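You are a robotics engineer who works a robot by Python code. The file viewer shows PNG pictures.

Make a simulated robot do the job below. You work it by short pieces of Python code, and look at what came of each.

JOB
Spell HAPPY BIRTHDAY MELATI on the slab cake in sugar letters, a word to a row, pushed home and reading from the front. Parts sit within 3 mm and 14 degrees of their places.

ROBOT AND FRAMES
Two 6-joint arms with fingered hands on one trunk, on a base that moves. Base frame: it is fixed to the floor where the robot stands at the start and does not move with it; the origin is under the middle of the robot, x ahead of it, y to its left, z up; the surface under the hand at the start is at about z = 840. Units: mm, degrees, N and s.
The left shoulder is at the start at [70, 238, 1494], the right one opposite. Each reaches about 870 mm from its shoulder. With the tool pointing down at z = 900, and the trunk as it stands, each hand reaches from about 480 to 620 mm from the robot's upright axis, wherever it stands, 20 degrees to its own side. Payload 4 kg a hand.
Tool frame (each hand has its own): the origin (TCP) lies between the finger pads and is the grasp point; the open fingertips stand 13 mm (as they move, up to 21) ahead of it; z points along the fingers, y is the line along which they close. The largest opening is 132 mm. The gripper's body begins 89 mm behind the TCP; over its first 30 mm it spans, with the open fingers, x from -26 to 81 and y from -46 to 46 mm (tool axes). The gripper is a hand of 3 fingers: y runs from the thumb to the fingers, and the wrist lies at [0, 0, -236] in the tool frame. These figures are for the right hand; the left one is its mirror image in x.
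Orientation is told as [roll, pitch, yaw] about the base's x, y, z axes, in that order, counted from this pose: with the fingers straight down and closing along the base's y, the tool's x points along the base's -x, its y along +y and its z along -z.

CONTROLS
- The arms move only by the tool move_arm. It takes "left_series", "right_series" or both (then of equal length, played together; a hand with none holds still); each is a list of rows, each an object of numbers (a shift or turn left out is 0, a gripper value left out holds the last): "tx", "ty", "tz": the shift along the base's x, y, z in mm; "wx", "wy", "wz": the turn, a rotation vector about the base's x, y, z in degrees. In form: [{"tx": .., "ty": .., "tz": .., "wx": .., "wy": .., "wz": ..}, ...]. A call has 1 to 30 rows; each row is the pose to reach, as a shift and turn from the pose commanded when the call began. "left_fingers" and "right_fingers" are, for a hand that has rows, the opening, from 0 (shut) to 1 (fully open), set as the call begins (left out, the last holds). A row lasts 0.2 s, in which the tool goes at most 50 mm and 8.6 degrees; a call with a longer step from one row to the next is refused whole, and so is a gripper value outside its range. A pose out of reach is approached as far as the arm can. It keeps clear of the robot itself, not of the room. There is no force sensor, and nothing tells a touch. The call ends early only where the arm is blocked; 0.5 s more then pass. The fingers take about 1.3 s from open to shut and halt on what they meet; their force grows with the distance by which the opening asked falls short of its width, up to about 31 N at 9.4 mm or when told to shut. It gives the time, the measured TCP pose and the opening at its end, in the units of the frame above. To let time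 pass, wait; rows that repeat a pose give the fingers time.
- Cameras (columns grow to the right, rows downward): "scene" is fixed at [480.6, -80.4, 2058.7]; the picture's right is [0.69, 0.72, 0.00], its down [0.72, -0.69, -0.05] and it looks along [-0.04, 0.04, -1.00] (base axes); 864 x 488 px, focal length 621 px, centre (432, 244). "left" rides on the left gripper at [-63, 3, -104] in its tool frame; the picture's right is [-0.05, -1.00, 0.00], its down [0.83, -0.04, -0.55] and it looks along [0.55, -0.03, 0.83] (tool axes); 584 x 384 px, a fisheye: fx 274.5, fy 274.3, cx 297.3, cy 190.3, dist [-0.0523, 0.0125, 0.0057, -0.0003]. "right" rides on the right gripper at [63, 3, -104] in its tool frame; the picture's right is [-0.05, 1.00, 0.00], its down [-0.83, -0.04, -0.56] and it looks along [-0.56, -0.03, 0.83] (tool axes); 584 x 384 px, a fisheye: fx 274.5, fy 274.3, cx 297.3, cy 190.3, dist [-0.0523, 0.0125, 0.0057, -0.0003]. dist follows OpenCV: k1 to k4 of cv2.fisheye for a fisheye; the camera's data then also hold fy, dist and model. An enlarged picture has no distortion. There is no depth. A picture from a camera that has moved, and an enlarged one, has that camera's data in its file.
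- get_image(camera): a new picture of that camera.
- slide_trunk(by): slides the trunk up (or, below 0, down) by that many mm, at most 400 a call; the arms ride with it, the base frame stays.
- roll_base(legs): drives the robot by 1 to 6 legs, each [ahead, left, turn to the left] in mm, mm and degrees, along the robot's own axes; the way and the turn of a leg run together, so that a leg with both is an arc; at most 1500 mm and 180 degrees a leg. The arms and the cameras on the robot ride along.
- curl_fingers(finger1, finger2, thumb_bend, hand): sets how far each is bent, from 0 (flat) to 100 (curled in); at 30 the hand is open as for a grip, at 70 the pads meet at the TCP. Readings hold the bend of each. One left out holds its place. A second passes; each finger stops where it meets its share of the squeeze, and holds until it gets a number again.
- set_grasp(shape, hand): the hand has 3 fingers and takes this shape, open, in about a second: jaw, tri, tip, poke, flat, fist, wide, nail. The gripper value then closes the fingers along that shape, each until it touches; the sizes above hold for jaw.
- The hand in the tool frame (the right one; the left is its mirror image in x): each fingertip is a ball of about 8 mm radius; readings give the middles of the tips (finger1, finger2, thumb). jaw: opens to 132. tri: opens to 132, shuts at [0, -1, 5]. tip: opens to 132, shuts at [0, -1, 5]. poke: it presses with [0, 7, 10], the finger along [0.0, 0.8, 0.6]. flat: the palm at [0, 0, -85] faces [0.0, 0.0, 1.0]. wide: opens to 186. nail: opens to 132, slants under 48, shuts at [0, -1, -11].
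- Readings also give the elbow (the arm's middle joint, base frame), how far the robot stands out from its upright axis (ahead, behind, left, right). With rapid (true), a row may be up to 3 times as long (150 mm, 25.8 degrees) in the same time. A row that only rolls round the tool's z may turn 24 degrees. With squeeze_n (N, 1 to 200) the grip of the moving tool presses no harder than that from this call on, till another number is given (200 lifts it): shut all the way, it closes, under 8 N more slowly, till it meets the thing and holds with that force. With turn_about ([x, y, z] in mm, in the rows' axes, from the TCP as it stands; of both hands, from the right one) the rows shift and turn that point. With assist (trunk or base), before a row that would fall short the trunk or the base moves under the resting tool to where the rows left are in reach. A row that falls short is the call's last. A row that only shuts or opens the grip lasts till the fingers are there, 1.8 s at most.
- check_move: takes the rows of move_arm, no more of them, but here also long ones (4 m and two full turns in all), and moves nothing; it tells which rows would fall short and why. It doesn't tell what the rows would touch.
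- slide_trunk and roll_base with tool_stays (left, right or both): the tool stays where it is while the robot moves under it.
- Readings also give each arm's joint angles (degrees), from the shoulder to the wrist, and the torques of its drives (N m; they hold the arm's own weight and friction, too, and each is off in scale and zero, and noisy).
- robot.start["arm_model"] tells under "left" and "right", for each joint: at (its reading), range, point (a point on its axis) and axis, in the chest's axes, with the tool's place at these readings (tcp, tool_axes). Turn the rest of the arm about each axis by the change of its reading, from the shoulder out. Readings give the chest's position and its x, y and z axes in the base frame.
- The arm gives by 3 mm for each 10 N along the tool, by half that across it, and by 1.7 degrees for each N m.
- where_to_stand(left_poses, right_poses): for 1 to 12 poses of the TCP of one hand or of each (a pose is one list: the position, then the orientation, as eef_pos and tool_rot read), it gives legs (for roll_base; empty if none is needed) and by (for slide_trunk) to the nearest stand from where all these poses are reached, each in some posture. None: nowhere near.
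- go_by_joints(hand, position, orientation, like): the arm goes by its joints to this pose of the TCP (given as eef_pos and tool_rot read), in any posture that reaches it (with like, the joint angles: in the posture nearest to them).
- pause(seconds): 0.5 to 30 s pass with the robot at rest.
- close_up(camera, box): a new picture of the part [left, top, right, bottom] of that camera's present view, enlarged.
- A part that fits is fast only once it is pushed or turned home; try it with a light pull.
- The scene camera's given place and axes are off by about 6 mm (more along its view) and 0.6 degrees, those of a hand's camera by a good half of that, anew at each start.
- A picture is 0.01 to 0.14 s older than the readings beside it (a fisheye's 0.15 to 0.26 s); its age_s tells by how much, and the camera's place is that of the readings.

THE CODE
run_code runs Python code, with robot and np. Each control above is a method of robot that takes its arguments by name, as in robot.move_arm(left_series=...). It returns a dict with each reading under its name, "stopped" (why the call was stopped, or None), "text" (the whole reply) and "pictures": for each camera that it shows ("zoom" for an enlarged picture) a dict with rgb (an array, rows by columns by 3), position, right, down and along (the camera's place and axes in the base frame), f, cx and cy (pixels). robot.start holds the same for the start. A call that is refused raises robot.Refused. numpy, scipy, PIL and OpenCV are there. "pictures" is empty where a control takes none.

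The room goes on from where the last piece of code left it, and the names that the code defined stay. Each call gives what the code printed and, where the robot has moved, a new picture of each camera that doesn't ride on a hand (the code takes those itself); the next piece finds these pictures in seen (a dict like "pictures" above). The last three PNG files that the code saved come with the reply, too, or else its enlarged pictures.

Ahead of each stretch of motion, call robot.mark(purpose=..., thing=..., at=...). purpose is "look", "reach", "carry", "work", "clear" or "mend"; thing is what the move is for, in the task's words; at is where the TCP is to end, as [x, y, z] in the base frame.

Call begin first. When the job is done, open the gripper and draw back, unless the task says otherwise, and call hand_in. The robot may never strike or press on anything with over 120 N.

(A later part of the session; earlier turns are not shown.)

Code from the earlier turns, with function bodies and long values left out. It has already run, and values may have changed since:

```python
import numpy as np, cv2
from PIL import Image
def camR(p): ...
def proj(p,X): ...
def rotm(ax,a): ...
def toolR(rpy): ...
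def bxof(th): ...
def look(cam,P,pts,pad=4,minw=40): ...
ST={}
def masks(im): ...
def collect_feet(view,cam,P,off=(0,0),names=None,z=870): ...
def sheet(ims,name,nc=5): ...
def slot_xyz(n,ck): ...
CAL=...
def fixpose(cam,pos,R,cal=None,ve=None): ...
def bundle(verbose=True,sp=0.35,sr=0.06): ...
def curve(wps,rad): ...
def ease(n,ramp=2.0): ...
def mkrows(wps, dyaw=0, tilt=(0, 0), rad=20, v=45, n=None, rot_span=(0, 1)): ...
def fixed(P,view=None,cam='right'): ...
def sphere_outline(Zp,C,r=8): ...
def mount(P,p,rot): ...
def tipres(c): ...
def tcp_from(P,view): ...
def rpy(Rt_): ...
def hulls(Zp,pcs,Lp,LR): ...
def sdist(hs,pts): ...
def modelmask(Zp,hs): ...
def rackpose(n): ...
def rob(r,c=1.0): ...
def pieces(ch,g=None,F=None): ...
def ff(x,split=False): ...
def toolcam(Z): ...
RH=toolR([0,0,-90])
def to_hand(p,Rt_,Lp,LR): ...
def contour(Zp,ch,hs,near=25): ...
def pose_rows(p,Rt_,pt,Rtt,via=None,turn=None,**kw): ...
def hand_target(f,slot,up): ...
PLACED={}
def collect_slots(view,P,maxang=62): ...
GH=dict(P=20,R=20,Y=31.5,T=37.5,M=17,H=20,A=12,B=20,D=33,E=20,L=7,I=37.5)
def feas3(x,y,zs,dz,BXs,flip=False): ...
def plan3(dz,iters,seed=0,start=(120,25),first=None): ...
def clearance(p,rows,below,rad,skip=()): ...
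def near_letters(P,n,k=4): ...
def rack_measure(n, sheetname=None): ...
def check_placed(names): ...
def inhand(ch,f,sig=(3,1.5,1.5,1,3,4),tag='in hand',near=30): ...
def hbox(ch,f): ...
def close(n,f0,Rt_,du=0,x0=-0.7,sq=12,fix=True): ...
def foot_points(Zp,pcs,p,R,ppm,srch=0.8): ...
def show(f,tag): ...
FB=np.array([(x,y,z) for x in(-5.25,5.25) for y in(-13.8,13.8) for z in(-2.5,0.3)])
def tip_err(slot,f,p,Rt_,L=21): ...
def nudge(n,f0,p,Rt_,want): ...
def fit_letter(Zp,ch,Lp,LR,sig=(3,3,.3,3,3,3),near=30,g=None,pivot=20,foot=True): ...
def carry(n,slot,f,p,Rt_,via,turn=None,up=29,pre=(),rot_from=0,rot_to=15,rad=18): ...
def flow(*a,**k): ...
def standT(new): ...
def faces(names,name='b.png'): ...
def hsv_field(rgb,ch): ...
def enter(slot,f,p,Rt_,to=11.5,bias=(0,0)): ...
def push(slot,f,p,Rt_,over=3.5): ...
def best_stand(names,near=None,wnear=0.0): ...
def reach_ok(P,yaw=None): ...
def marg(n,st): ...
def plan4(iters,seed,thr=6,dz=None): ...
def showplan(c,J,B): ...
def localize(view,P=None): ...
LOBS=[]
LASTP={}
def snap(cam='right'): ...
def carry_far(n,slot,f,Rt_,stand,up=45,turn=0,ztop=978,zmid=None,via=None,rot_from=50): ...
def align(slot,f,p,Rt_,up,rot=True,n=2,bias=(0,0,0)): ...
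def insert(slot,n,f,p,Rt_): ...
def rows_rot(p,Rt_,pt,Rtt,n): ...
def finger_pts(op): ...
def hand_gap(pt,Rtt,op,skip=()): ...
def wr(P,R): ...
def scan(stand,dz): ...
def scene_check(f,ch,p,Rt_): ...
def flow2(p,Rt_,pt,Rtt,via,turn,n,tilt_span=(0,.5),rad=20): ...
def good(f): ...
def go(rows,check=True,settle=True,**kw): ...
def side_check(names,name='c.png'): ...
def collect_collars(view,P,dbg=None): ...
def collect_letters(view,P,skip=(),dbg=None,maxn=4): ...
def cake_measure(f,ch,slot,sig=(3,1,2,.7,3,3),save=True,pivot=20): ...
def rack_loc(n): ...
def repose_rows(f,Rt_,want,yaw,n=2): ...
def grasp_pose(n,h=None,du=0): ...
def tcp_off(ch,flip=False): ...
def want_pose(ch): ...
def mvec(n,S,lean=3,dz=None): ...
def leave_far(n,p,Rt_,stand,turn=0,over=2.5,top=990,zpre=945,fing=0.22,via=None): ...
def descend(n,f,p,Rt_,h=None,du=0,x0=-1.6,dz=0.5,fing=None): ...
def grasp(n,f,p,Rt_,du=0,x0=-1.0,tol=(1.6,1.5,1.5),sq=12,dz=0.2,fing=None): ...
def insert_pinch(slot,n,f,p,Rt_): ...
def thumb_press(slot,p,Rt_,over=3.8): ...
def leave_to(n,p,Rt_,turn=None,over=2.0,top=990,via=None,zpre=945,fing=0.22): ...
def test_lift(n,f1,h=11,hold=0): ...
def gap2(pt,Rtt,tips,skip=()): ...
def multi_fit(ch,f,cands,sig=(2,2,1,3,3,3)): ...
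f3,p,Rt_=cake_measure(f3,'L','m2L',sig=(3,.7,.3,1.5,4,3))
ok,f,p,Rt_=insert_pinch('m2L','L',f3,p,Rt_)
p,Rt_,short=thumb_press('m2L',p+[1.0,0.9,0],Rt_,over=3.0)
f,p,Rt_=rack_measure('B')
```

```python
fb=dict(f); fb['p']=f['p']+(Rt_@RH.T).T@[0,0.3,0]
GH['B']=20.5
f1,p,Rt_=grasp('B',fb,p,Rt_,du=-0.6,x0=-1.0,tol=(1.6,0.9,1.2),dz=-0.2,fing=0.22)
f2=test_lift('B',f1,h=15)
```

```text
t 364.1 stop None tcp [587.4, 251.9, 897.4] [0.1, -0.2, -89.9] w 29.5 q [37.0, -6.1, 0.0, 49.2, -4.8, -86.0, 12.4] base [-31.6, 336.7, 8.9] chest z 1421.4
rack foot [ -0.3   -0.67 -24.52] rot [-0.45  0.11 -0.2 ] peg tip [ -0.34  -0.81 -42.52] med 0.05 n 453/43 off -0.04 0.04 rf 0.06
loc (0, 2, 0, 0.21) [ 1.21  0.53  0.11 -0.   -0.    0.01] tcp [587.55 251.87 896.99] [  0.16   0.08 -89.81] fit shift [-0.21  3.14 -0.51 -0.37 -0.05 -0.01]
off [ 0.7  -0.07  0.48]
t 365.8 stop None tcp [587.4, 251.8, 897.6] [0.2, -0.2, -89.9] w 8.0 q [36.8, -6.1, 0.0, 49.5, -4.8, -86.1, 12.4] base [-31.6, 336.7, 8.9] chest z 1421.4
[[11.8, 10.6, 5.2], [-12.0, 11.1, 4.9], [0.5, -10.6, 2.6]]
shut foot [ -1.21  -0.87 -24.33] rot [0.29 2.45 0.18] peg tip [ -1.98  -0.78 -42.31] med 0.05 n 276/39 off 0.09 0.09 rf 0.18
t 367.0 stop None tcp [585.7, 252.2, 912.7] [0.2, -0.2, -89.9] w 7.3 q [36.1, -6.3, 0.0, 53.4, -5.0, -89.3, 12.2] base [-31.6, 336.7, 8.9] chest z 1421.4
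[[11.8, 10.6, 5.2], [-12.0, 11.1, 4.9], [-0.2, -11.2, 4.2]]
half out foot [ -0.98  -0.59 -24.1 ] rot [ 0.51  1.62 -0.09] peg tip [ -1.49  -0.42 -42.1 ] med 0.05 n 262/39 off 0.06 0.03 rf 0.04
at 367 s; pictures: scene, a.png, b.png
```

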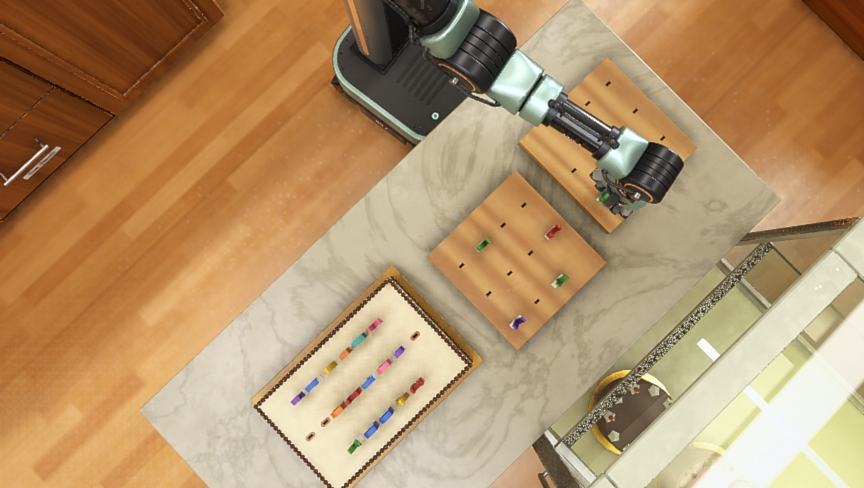

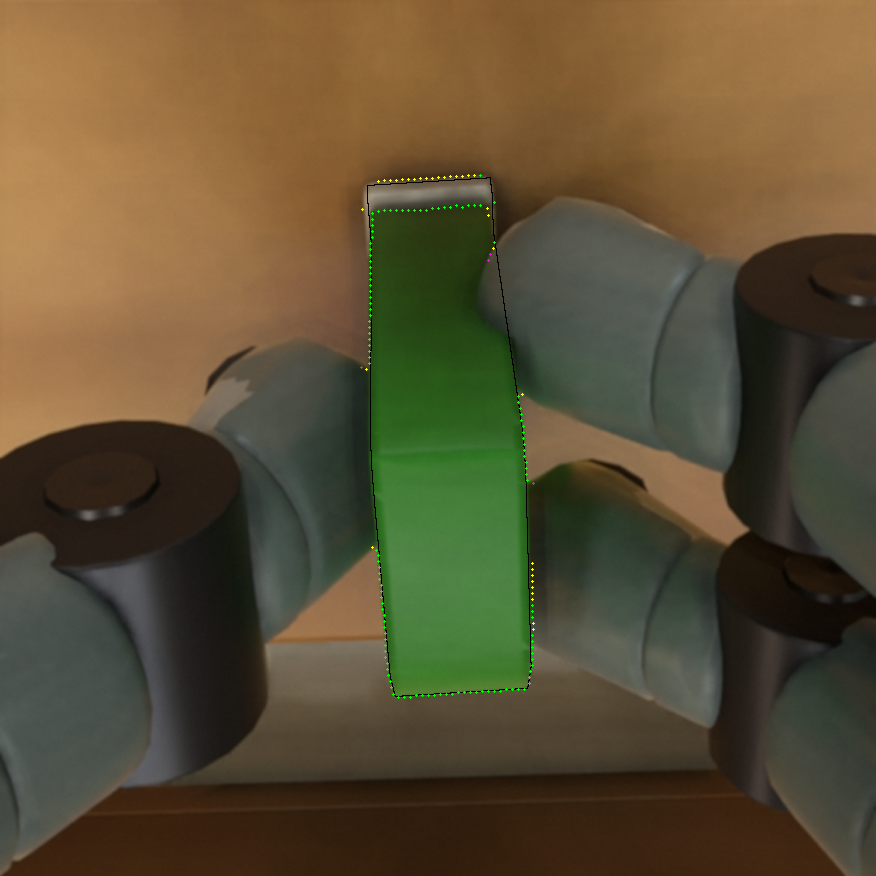

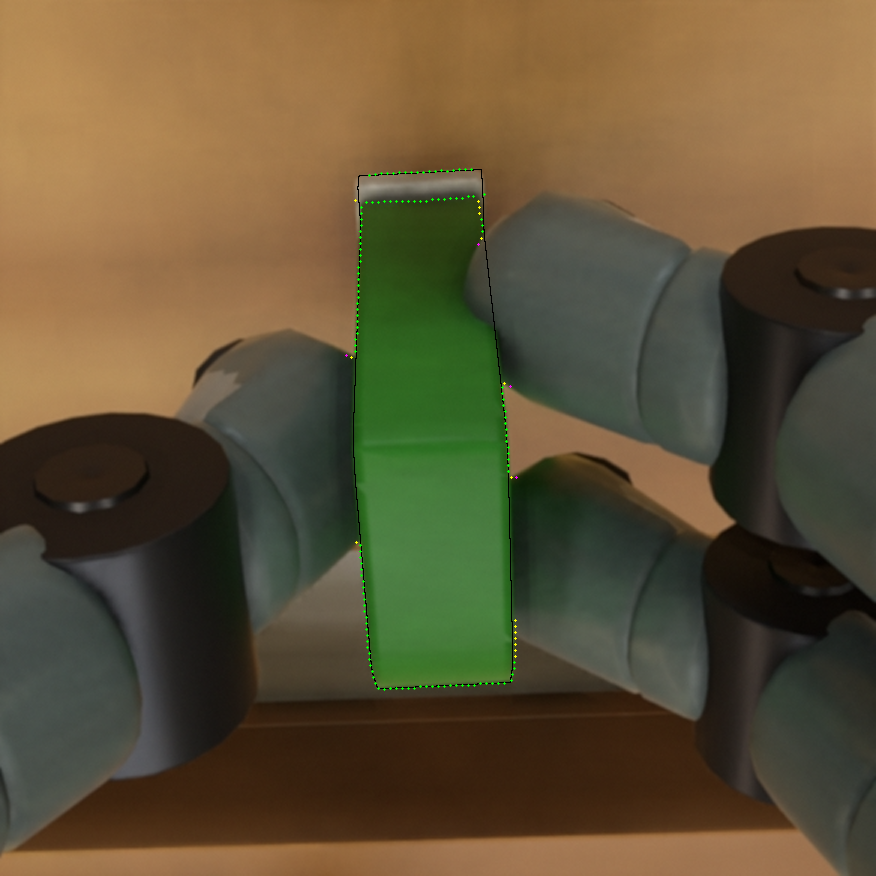

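```python
pc=ST['p'].copy()
carry('B','b0B',f2,pc,toolR(ST['rot']),[[pc[0],pc[1],974],[None,None,984]],turn=0,up=26,rot_from=30,rot_to=15,rad=14)
f3,p,Rt_=cake_measure(f2,'B','b0B',sig=(3,1,0.6,1,5,5))
```

```text
rows 17 clear letter (13.0, 'U') fingers (48.1, 'U')
t 371.2 stop None tcp [529.5, -186.4, 965.0] [1.5, -0.4, -90.2] w 7.2 q [22.1, 45.8, 0.0, 59.4, 41.6, -88.1, -12.5] base [-31.6, 336.7, 8.9] chest z 1420.0
[[11.8, 10.6, 5.2], [-12.0, 11.1, 4.9], [-0.2, -11.2, 4.2]]
in hand foot [ -1.15  -0.47 -24.14] rot [ 0.28  2.23 -0.07] peg tip [ -1.85  -0.38 -42.12] med 0.05 n 172/20 off 0.02 0.00 rf -0.00
loc (0, 0, 1, 0.01) tcp [ 528.58 -186.57  964.35] [  1.55  -0.27 -90.22] | foot-slot [ 1.14 -0.28 26.45] tip-slot [ 0.9  -0.27  6.45] rot [ 0.01  0.68 -0.05]
FEW LANDMARKS
at 371 s; pictures: scene, a.png
```

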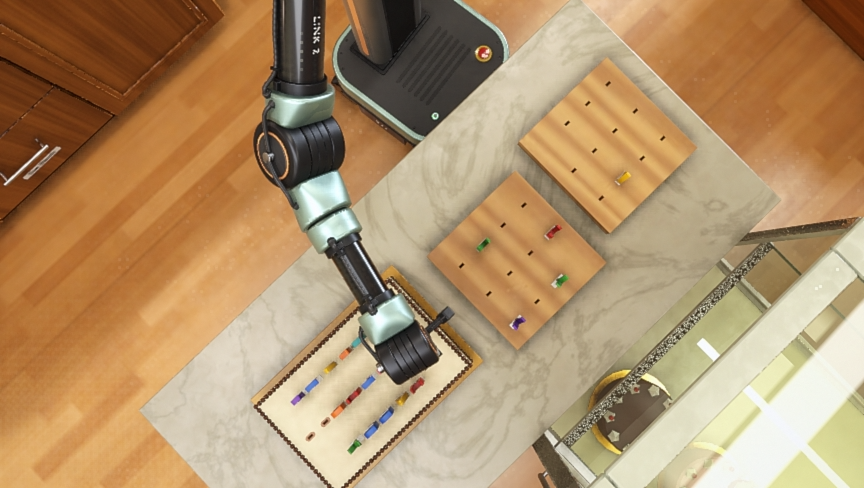

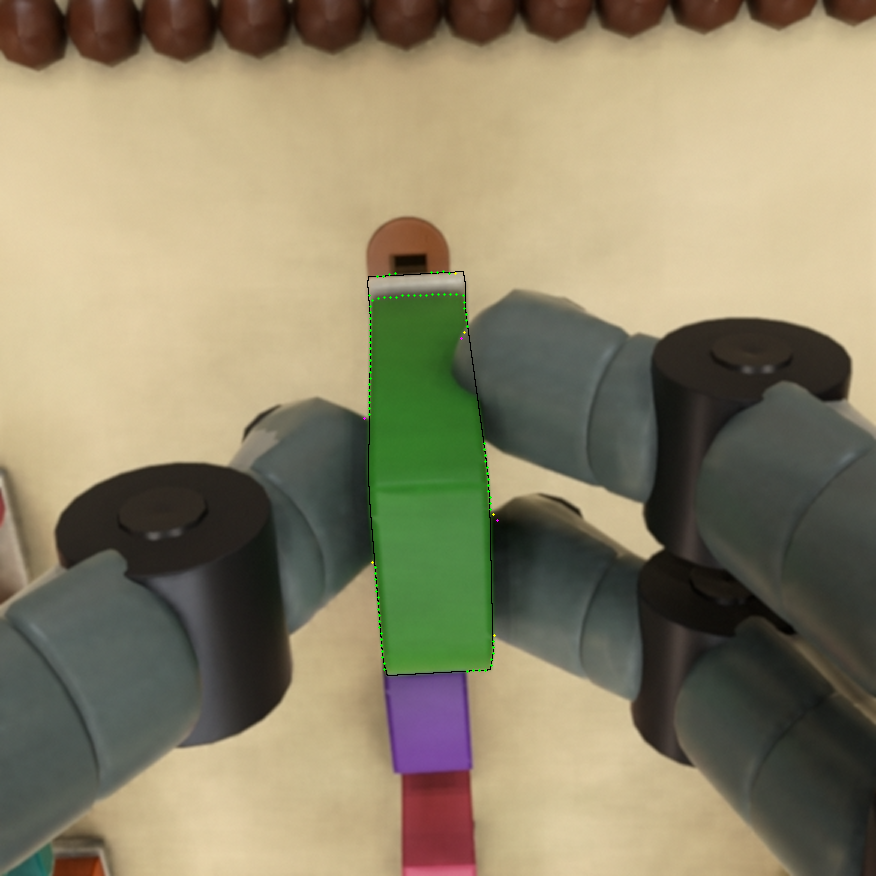

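```python
Image.fromarray(LASTP['P']['rgb']).resize((1168,768),Image.BICUBIC).save('b.png')
side_check(['m0M','m1E','m2L','h0H','h1A','h2P','b1I'])
```

```text
m0M offset [ 0.12  0.17 -0.17  0.02 -0.13 -0.88] 248 45 0.06
m1E offset [-0.15  0.05  0.06 -0.04 -0.34 -0.56] 165 0 0.04
m2L offset [ 0.28 -0.24  0.33  0.03  0.14 -0.28] 408 112 0.04
h0H zero-size array to reduction operation maximum which has no identity
h1A offset [ 0.08  0.06 -1.68 -0.07  0.16  0.02] 36 1 0.35
h2P offset [-0.04 -0.06  0.71  0.31 -0.55 -0.83] 113 72 0.07
b1I offset [-0.03 -0.05  1.32  0.08 -0.13  1.07] 209 0 0.03
at 371 s; pictures: b.png, c.png
```

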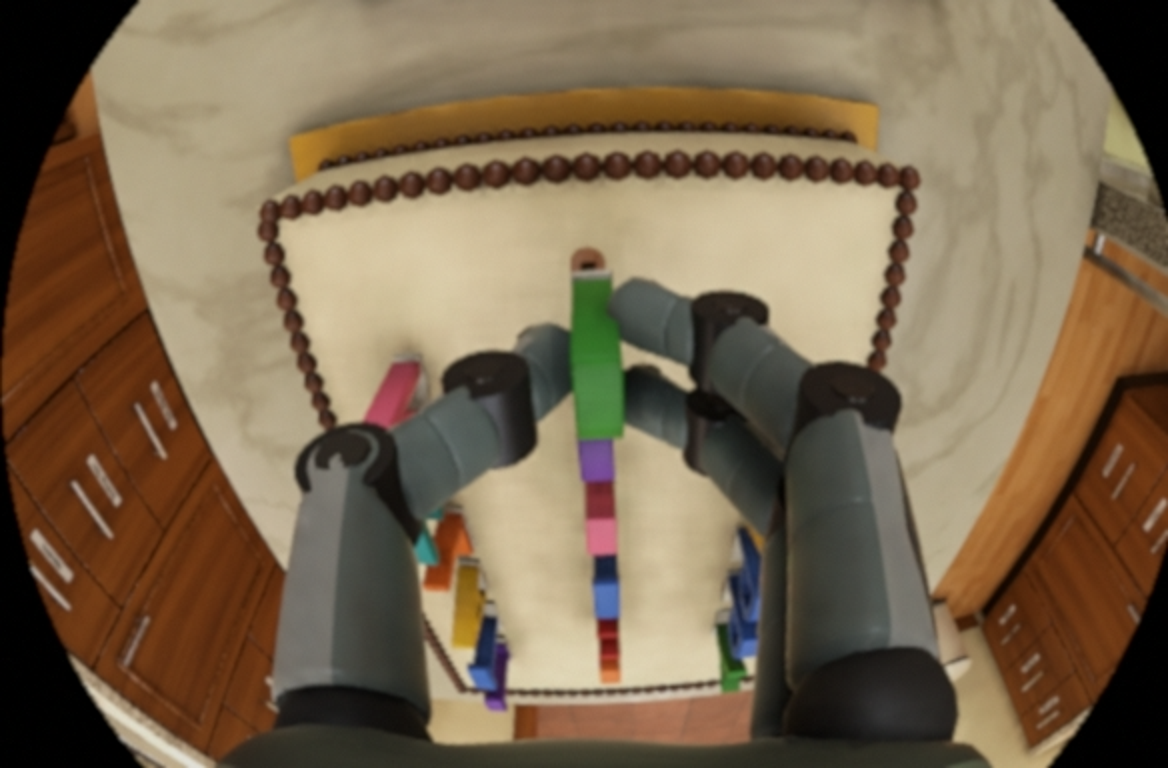

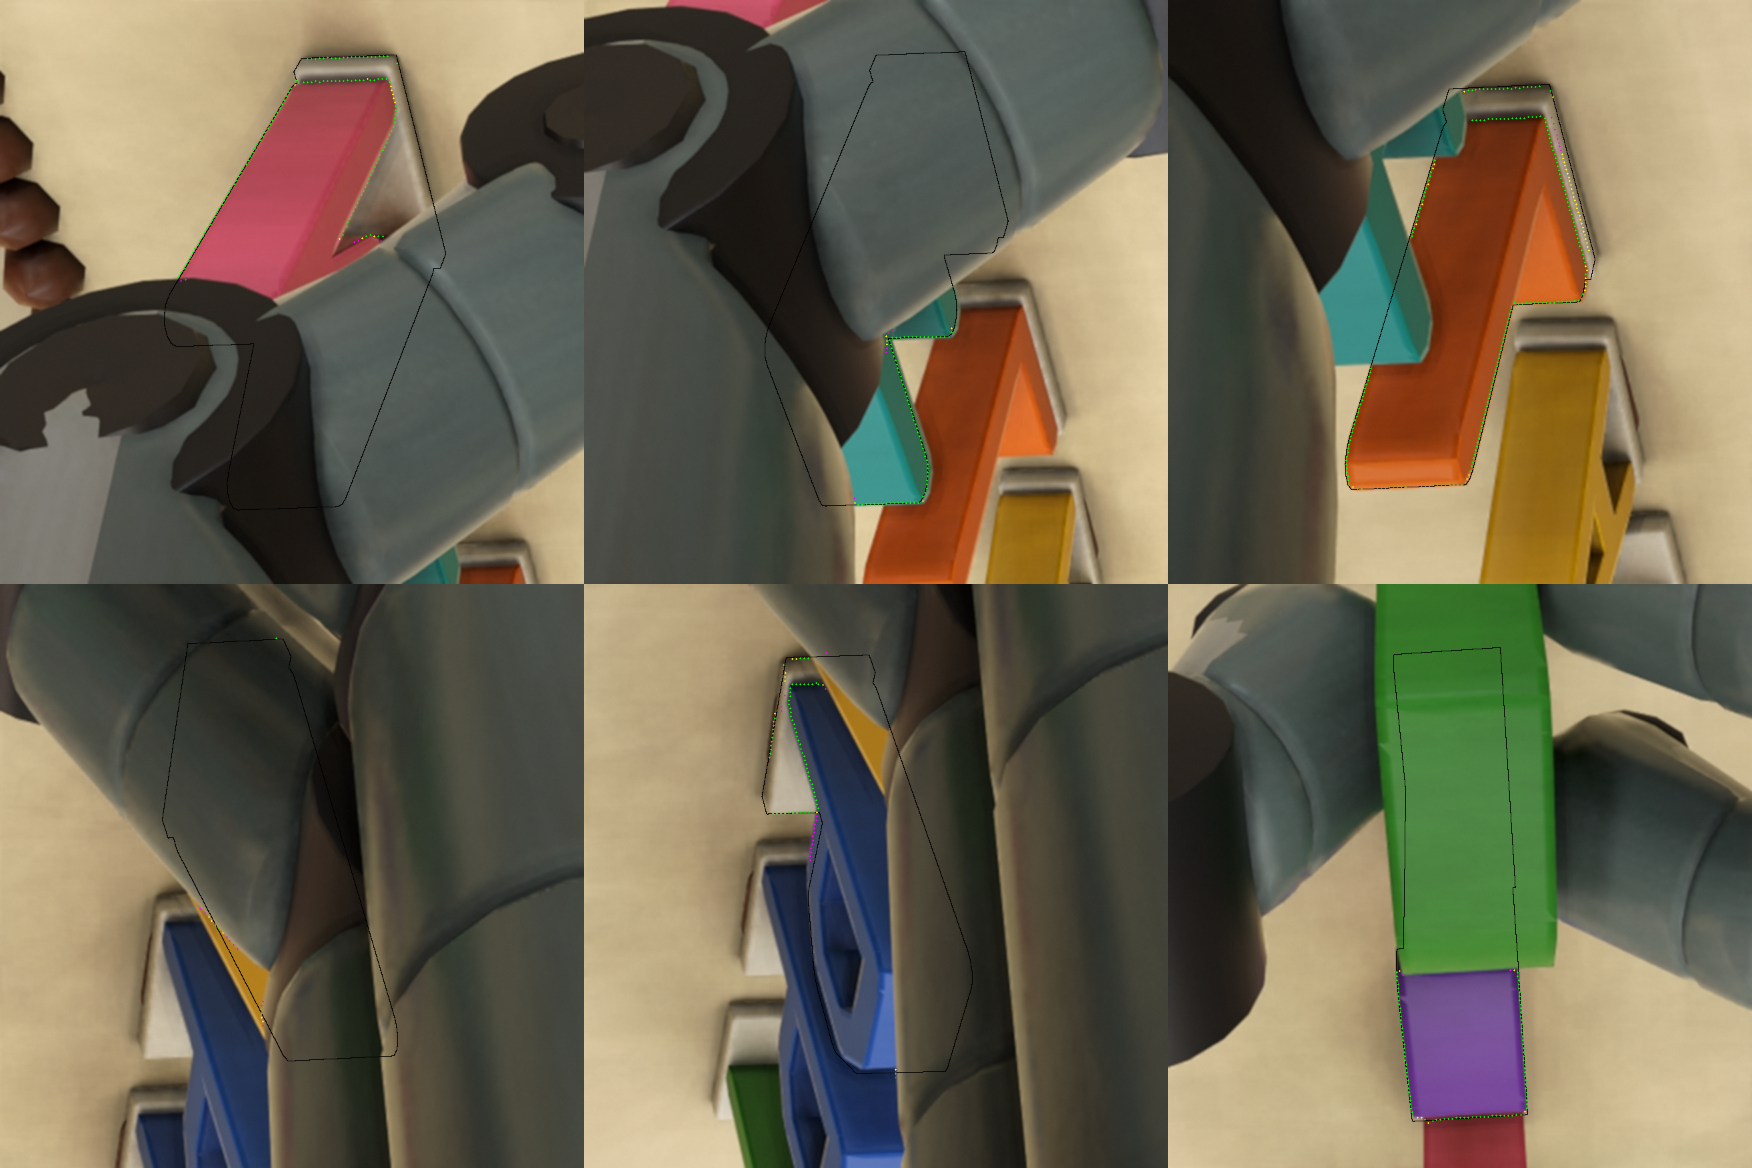

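```python
def collect_letters(view,P,skip=(),dbg=None,maxn=4):
    Pf=fixed(P); cand=[]
    for n in PLACED:
        if n in skip or n[-1] in 'IP': continue
        Lp=slot_xyz(n,CAL['ck'])+[0,0,2.0]; uv=proj(Pf,Lp+[0,0,15]); d=np.linalg.norm(Lp-Pf['position'])
        if 40<uv[0]<544 and 22<uv[1]<340 and d<290: cand.append((d+(0 if uv[1]<150 else 100),n,Lp))
    k=0
    for _,n,Lp in sorted(cand)[:9]:
        Z=fixed(look('right',Pf,np.vstack(pieces(n[-1])+[FB])+Lp,pad=12))
        try: g=fit_letter(Z,n[-1],Lp,rotm([0,0,1],CAL['ck'][3]),sig=(3,3,.05,.2,.2,2),near=60)
        except Exception: continue
        if dbg is not None: print(n,g['x'][:6],g['n'],g['nf'],round(g['med'],2))
        if g['n']<190 or g['med']>0.085 or np.abs(g['x'][:2]).max()>4: continue
        X=Lp+[0,0,20]; dd=X+np.r_[g['x'][:2],0]-Z['position']; LOBS.append((view,P['position'].copy(),camR(P),camR(Z).T@dd/np.linalg.norm(dd),X,0.4 if g['n']>280 else 0.6)); k+=1
        if k>=maxn: break
collect_letters('test',LASTP['P'],dbg=1)
f3,p,Rt_=cake_measure(f3,'B','b0B',sig=(3,.7,0.4,.7,3,3))
if f3['med']<0.12: ok,f,p,Rt_,short=insert('b0B','B',f3,p,Rt_)
```

```text
m0M [-0.74  0.67  0.   -0.01 -0.02 -0.84] 221 43 0.06
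b2R [-1.23  0.51 -0.   -0.01 -0.24 -0.88] 336 0 0.09
m1E [-1.2   0.68 -0.   -0.01 -0.02 -0.65] 145 0 0.05
h1A [ 0.25 -0.61  0.   -0.    0.01 -0.27] 31 2 0.44
b3T [-0.8   2.35  0.    0.05  0.09 -0.03] 363 9 0.09
m2L [-0.79 -0.04 -0.   -0.    0.09 -0.26] 363 101 0.04
b4H [ -1.24 -13.24   0.01  -0.01  -0.01   0.36] 259 0 0.14
m3A [-1.32  0.16 -0.    0.03  0.05 -1.98] 344 87 0.04
in hand foot [ -1.16  -0.46 -24.12] rot [ 0.24  2.24 -0.08] peg tip [ -1.86  -0.39 -42.11] med 0.04 n 171/20 off 0.02 0.00 rf -0.00
loc (0, 0, 4, 0.45) tcp [ 528.53 -186.75  963.98] [  1.56  -0.22 -90.24] | foot-slot [ 1.09 -0.44 26.1 ] tip-slot [ 0.85 -0.43  6.1 ] rot [ 0.02  0.68 -0.07]
t 372.8 stop None tcp [527.4, -186.2, 949.2] [1.5, -0.4, -90.2] w 7.3 q [22.0, 44.6, 0.0, 57.6, 40.7, -86.2, -13.3] base [-31.6, 336.7, 8.9] chest z 1420.0
[[11.8, 10.6, 5.2], [-12.0, 11.1, 4.9], [-0.2, -11.2, 4.2]] [9.08, 7.5, -0.54, 3.99, -0.03, 0.02, 0.0]
in hand foot [ -1.09  -0.82 -24.23] rot [-0.25  2.03 -0.07] peg tip [ -1.73  -0.9  -42.22] med 0.05 n 175/29 off 0.02 0.00 rf -0.01
loc (0, 0, 4, 0.71) tcp [ 527.32 -185.55  949.3 ] [  1.43  -0.28 -90.23] | foot-slot [-0.1   0.36 11.32] tip-slot [-0.31  0.18 -8.68] rot [-0.53  0.59 -0.07]
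asked [-0.88  0.43] -14.601336845792162 moved [ -1.21   1.21 -14.68]
t 374.2 stop None tcp [527.9, -186.7, 935.2] [1.5, -0.4, -90.2] w 7.4 q [23.0, 43.4, 0.0, 54.3, 39.4, -84.1, -14.8] base [-31.7, 336.7, 8.9] chest z 1421.4
[[11.8, 10.6, 5.2], [-12.0, 10.2, 5.7], [-0.2, -11.2, 4.2]] [8.14, 7.13, -0.4, 3.31, -0.14, 0.18, -0.02]
in hand foot [ -1.15  -0.49 -23.33] rot [-0.24  2.13  0.03] peg tip [ -1.82  -0.56 -41.32] med 0.08 n 231/30 off 0.09 0.03 rf 0.04
loc (0, 0, 3, 0.53) tcp [ 527.08 -186.7   935.47] [  1.55  -0.31 -90.23] | foot-slot [-0.37 -0.47 -1.62] tip-slot [ -0.57  -0.66 -21.62] rot [-0.54  0.57  0.04]
moved [ -0.24  -1.16 -13.84] short 1.9852653038875587
HOME
at 374 s; pictures: scene, a.png
```

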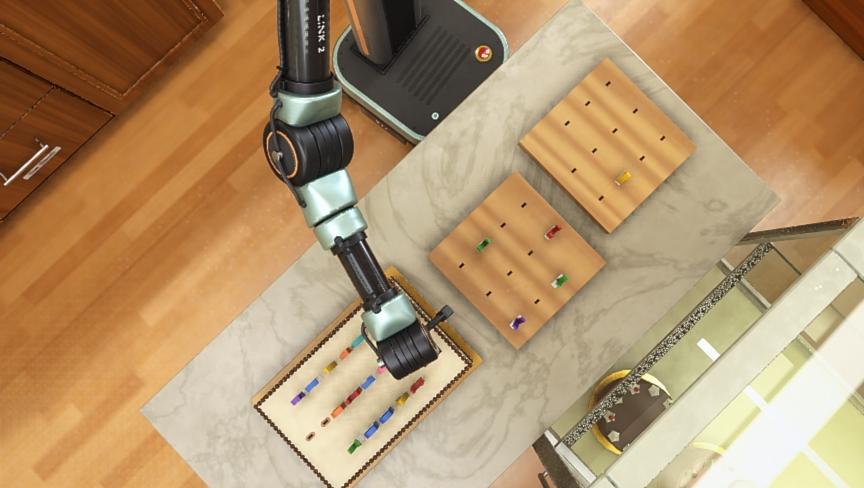

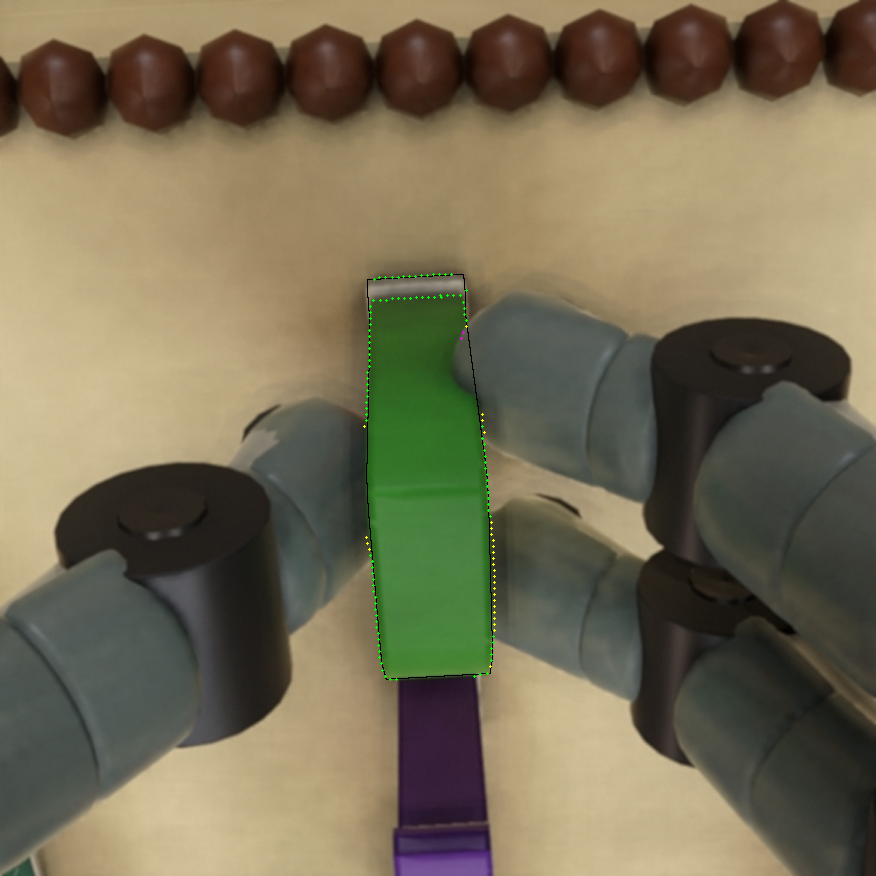

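```python
side_check(['b0B','b1I','m0M','m1E','m2L','h0H'])
```

```text
b0B offset [-0.11  0.03 -0.22 -0.77  0.51  0.14] 423 52 0.05
b1I offset [-0.28 -0.07  1.15 -0.31  0.    1.23] 411 0 0.04
m0M offset [ 0.   -0.11 -0.67 -0.26  0.1  -0.17] 77 45 0.08
m1E offset [-0.26  0.12  0.01  0.4  -0.16 -0.63] 88 3 0.04
m2L offset [ 0.25 -0.26 -0.02 -0.36  0.17 -0.15] 341 63 0.04
h0H need at least one array to concatenate
at 374 s; pictures: c.png
```

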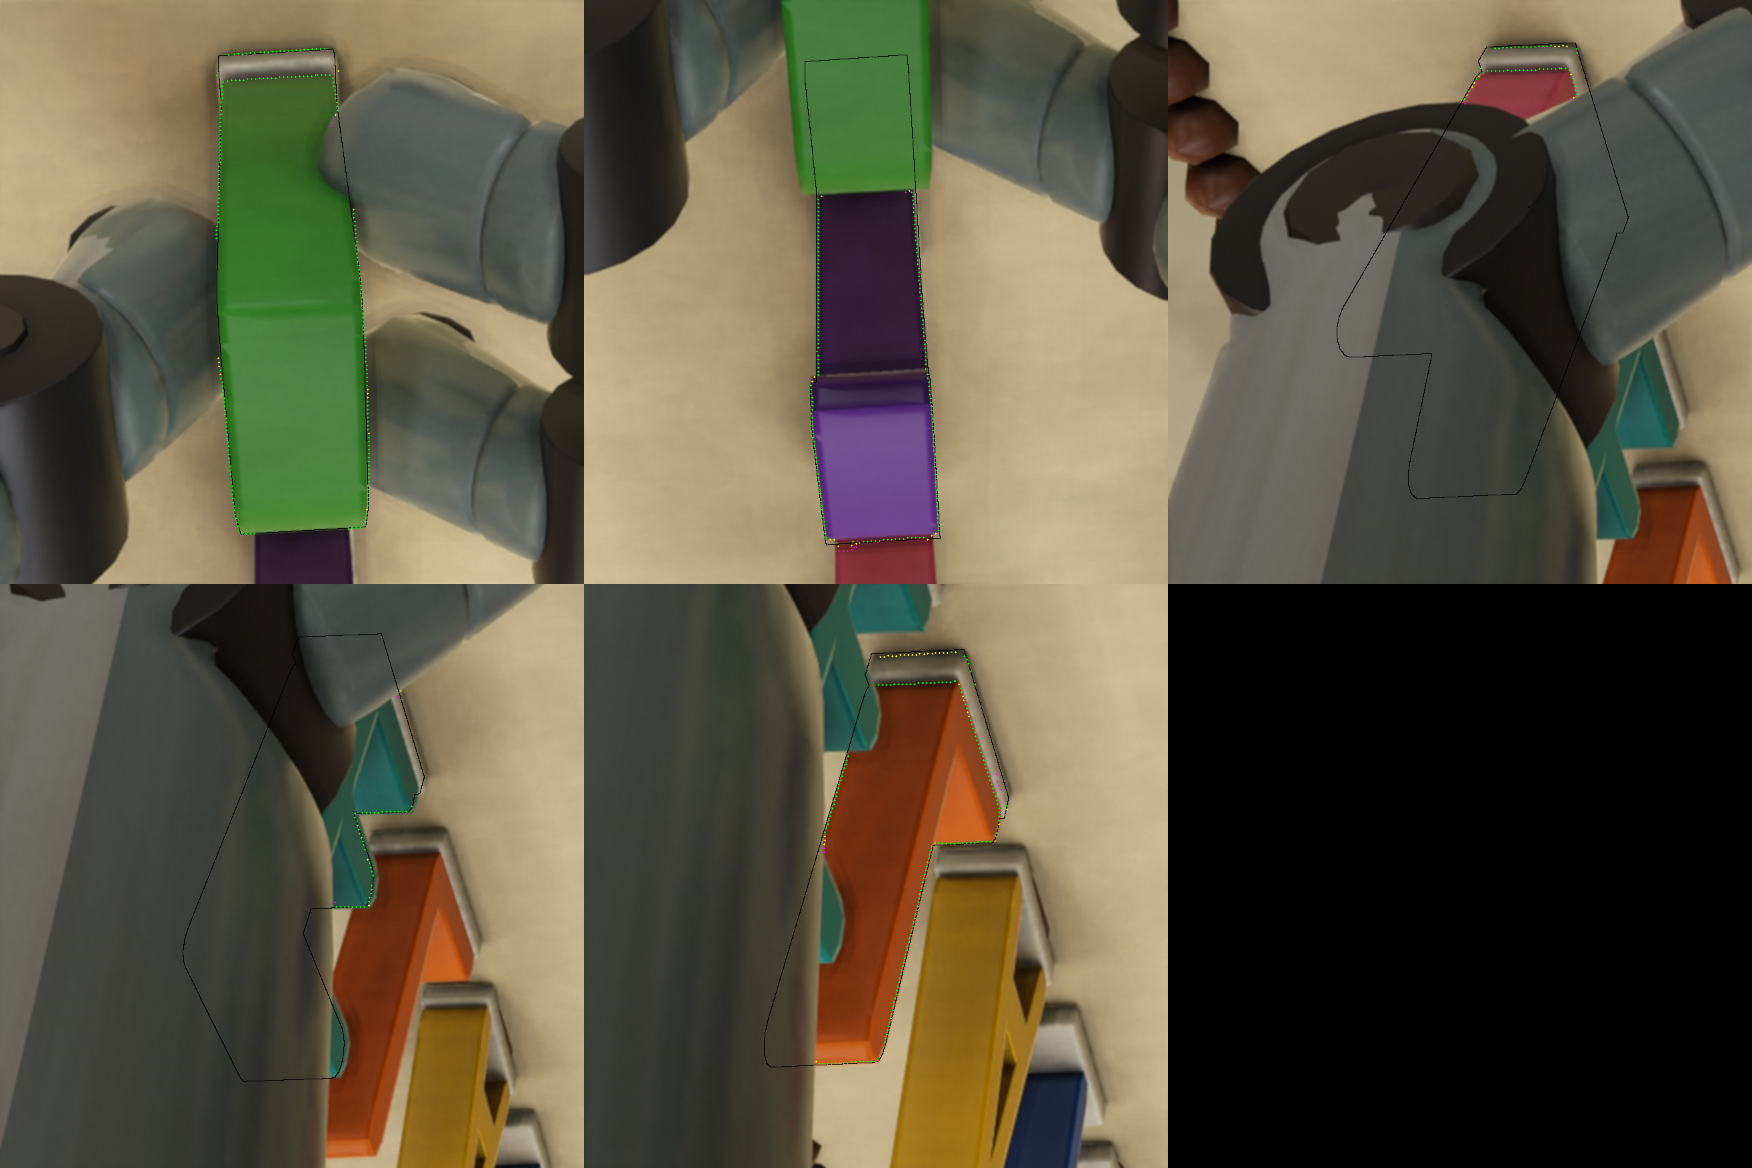

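```python
S=np.array([(x,y,t) for x in range(-45,-5,2) for y in range(90,200,4) for t in np.arange(8,22,1.0) if x<bxof(t)-3])
M=np.array([mvec(n,S) for n in ('b6A','Y2','b7Y')]); i=np.argsort(-M.min(0))[:6]; print(np.c_[S[i],M[:,i].T].round(1))
r=leave_to('A3',p,Rt_,turn=0,over=short,top=985,fing=0.22)
f,p,Rt_=rack_measure('A3')
check_placed(['b0B','b1I'])
```

```text
[[-19.  142.   15.    9.1   7.5   8.3]
 [-19.  138.   15.    8.8   6.5  10.8]
 [-23.  142.   16.    6.1   7.7   6.6]
 [-23.  138.   16.    5.8   6.8   8.7]
 [-19.  146.   15.    9.3   8.4   5.8]
 [-21.  142.   15.   10.3   5.8   6.9]]
rows 19 (0.7, 'b0B')
Traceback (most recent call last):
  File "code153", line 4, in <module>
    r=leave_to('A3',p,Rt_,turn=0,over=short,top=985,fing=0.22)
  File "code129", line 7, in leave_to
    if c[0]<3 or len(rows)>30: raise RuntimeError('path')
                               ^^^^^^^^^^^^^^^^^^^^^^^^^^
RuntimeError: path
at 374 s; pictures: none, as the robot has not moved
```

```python
r=leave_to('A3',p,Rt_,turn=0,over=short,top=994,fing=0.22)
f,p,Rt_=rack_measure('A3')
check_placed(['b0B','b1I'])
```

```text
rows 19 (6.1, 'b0B')
t 378.8 stop None tcp [586.4, 305.5, 944.1] [-0.1, 0.1, -89.8] w 29.4 q [39.3, -11.9, 0.0, 53.0, -9.0, -92.7, 15.6] base [-31.6, 336.7, 8.9] chest z 1421.0
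rack foot [ -0.64   2.58 -71.96] rot [-0.11 -0.01 -0.21] peg tip [ -0.63   2.54 -89.96] med 0.03 n 385/46 off 0.01 0.01 rf 0.02
loc (0, 0, 0, 0) [ 0.66 -0.29 -0.79  0.    0.    0.  ] tcp [585.89 305.79 944.88] [ -0.09   0.1  -89.68] fit shift [-2.13  4.9  -0.06 -0.01  0.08  0.11]
b0B [ 0.43  0.27 -0.   -0.07  0.12 -0.39 -0.02  0.  ] 97 0.07
b1I [ 0.03 -0.35  0.    0.65  0.02  0.93  0.09 -0.03] 85 0.08
at 379 s; pictures: scene, a.png, b.png
```

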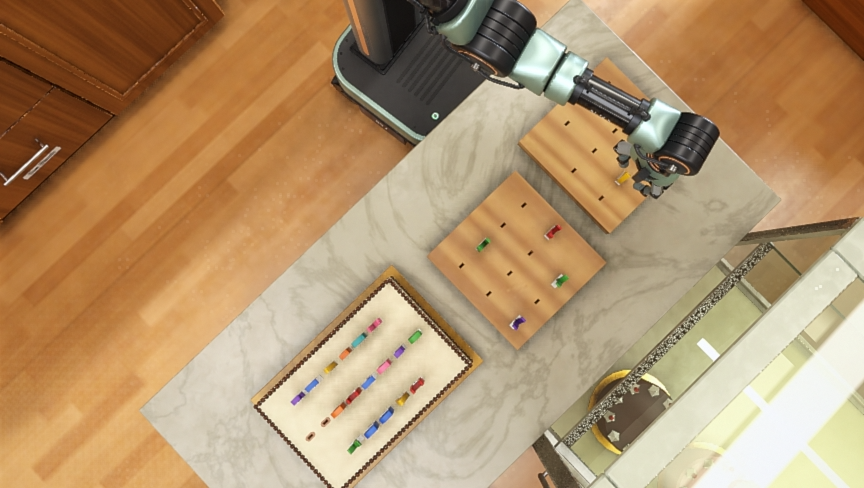

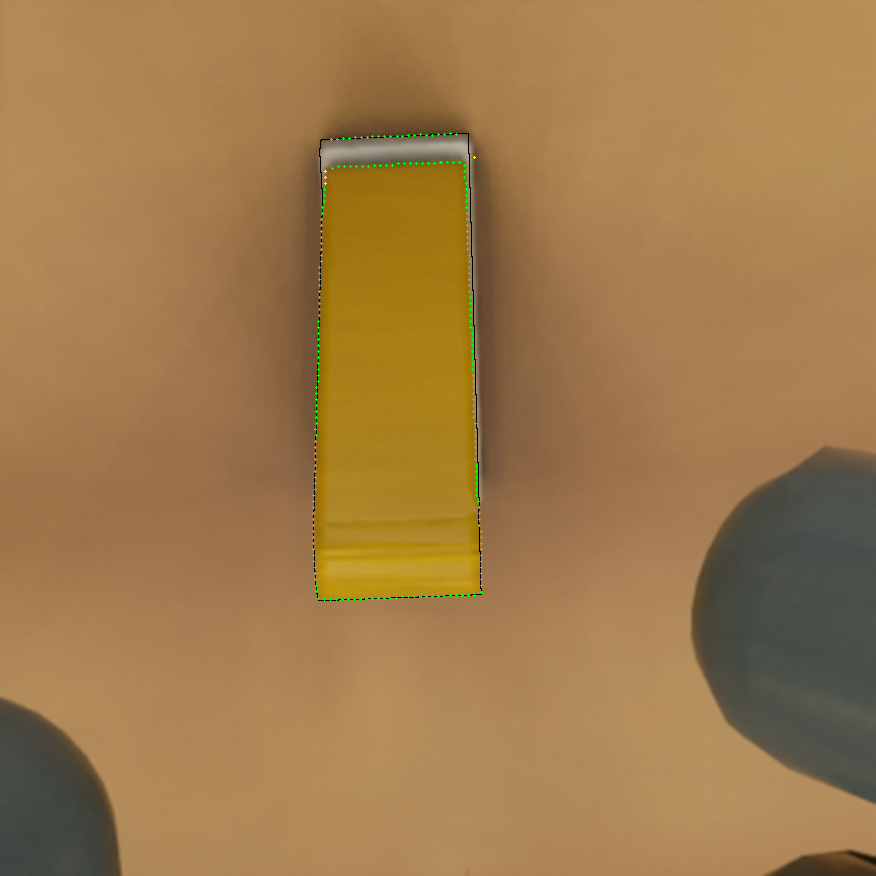

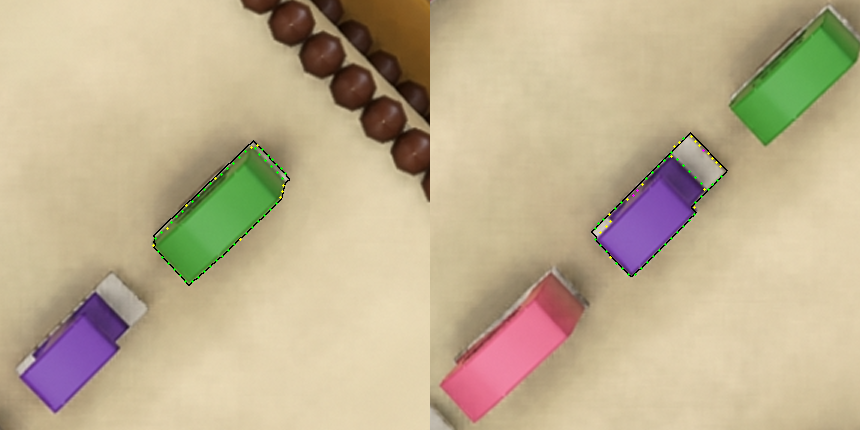

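```python
fb=dict(f); fb['p']=f['p']+(Rt_@RH.T).T@[0,0.3,0]
f1,p,Rt_=grasp('A3',fb,p,Rt_,x0=-1.0,tol=(1.6,1.3,1.5),dz=-0.2)
f2=test_lift('A3',f1,h=15)
```

```text
t 380.3 stop None tcp [588.7, 307.9, 888.3] [-0.2, 0.1, -89.8] w 29.4 q [42.8, -10.9, 0.0, 36.3, -8.0, -79.7, 17.3] base [-31.6, 336.7, 8.9] chest z 1421.0
rack foot [ -1.08   0.87 -15.58] rot [-0.19 -0.03 -0.17] peg tip [ -1.07   0.81 -33.58] med 0.02 n 464/47 off 0.01 -0.01 rf -0.04
loc (0, 0, 0, 0) [ 0.75  0.66 -0.14  0.    0.    0.  ] tcp [588.04 307.28 888.41] [ -0.2    0.13 -89.72] fit shift [-0.32  4.6  -0.16 -0.06  0.17  0.11]
off [-0.08  0.87  0.12]
t 381.8 stop None tcp [588.9, 308.1, 888.4] [-0.2, 0.1, -89.8] w 6.6 q [42.8, -10.9, 0.0, 36.4, -8.0, -79.7, 17.3] base [-31.6, 336.7, 8.9] chest z 1421.0
[[11.9, 11.2, 5.6], [-12.1, 11.2, 5.3], [-0.6, -11.2, 4.3]]
shut foot [ -1.31  -0.09 -15.46] rot [-0.25  2.03 -2.02] peg tip [ -1.95  -0.16 -33.45] med 0.05 n 358/41 off 0.08 0.02 rf 0.00
t 383.0 stop None tcp [585.6, 306.6, 902.7] [-0.1, 0.1, -89.8] w 5.9 q [40.9, -11.2, 0.0, 42.5, -8.4, -83.8, 16.7] base [-31.6, 336.7, 8.9] chest z 1421.0
[[11.9, 11.2, 5.6], [-12.1, 11.2, 5.3], [-0.6, -11.2, 4.3]]
half out foot [ -0.4   -0.19 -15.22] rot [ 0.57  2.58 -4.56] peg tip [ -1.2    0.02 -33.2 ] med 0.05 n 310/45 off 0.05 -0.00 rf -0.00
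at 383 s; pictures: scene, a.png, b.png
```

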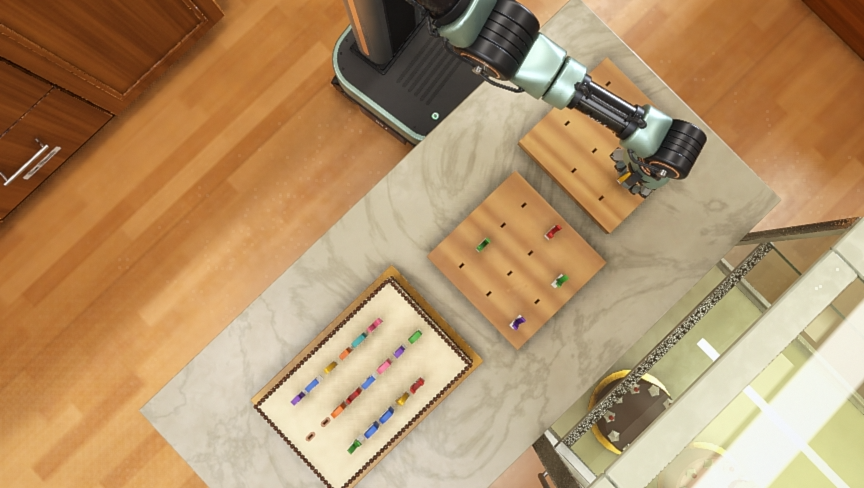

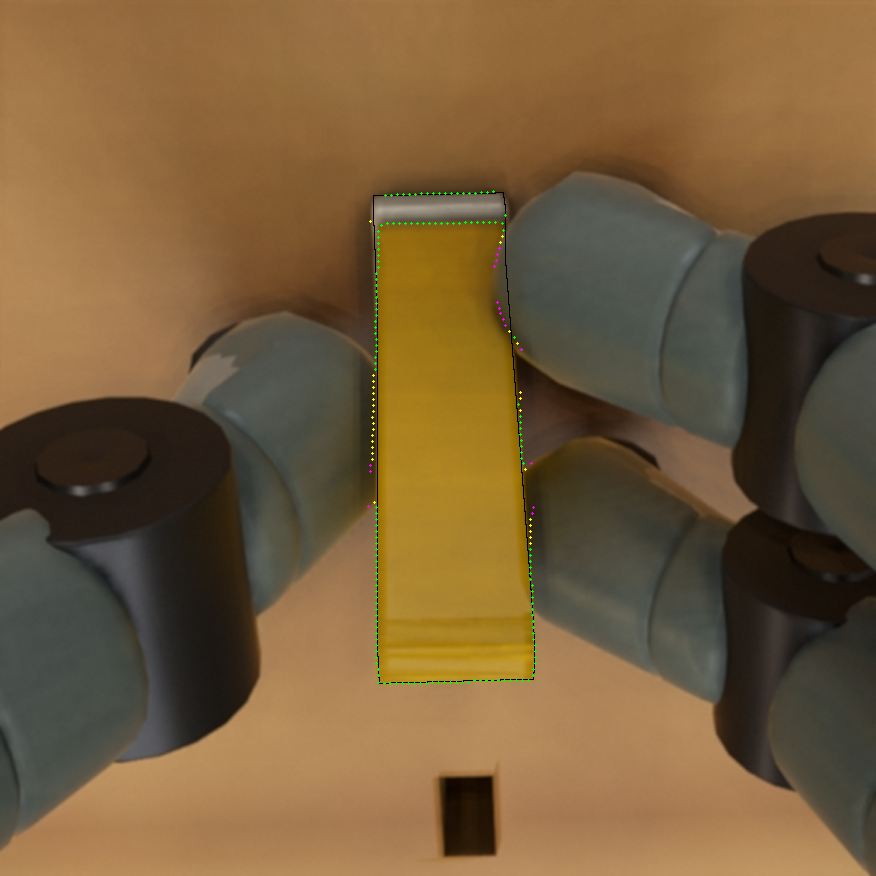

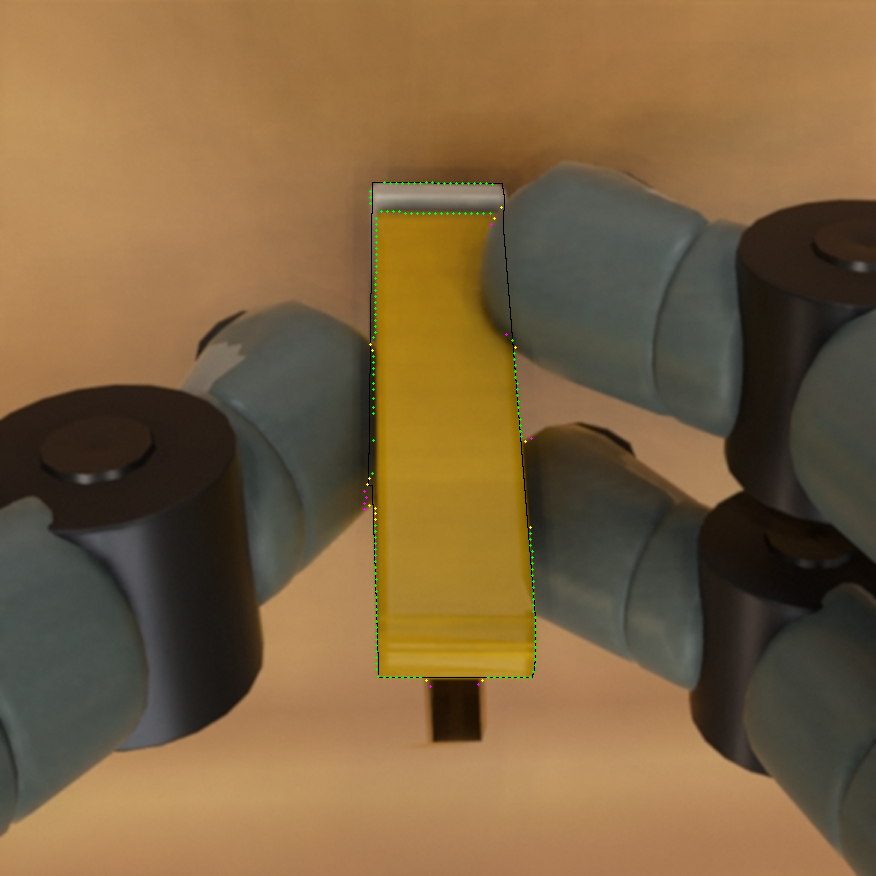

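```python
carry_far('A3','b6A',f2,Rt_,(-21,145,15),up=75,turn=0,ztop=968,zmid=1003,rot_from=30)
f3=inhand('A',f2,sig=(3,1,.5,2,5,5))
f3,p,Rt_=cake_measure(f3,'A','b6A',sig=(3,1,0.5,1,4,4))
print([round(marg(n,ST['base']),1) for n in ('b6A','Y2','b7Y')])
```

```text
rows 20 (7.8, 'm0M') (8.7, 'b4H') [ 452.67 -276.   1003.95]
t 388.1 stop None tcp [454.7, -275.0, 1003.5] [3.1, -0.8, -91.8] w 5.9 q [-1.4, 68.5, 0.0, 67.6, 70.4, -77.4, -10.8] base [-31.6, 336.7, 8.9] chest z 1420.6
t 390.2 stop None tcp [525.9, -416.9, 1003.6] [3.1, -0.7, -85.8] w 5.9 q [-1.4, 68.5, 0.0, 67.5, 70.4, -77.4, -10.8] base [-21.4, 143.4, 14.7] chest z 1420.8
[[11.9, 11.2, 5.6], [-12.1, 11.2, 5.3], [-0.6, -11.2, 4.3]]
in hand foot [ -0.18  -0.72 -15.32] rot [-1.21  3.89 -4.07] peg tip [ -1.42  -1.06 -33.28] med 0.06 n 263/10 off -0.05 -0.02 rf -0.30
in hand foot [ -0.14  -0.82 -15.37] rot [-1.27  3.84 -3.78] peg tip [ -1.36  -1.18 -33.33] med 0.08 n 211/14 off -0.03 -0.03 rf -0.35
loc (1, 0, 0, 0.05) tcp [ 524.03 -412.21 1003.61] [  2.98  -0.53 -85.76] | foot-slot [-1.22 -0.09 74.52] tip-slot [-1.49 -0.69 54.53] rot [-1.73  0.77  0.67]
FEW LANDMARKS
[12.3, 4.7, 5.5]
at 390 s; pictures: scene, a.png
```

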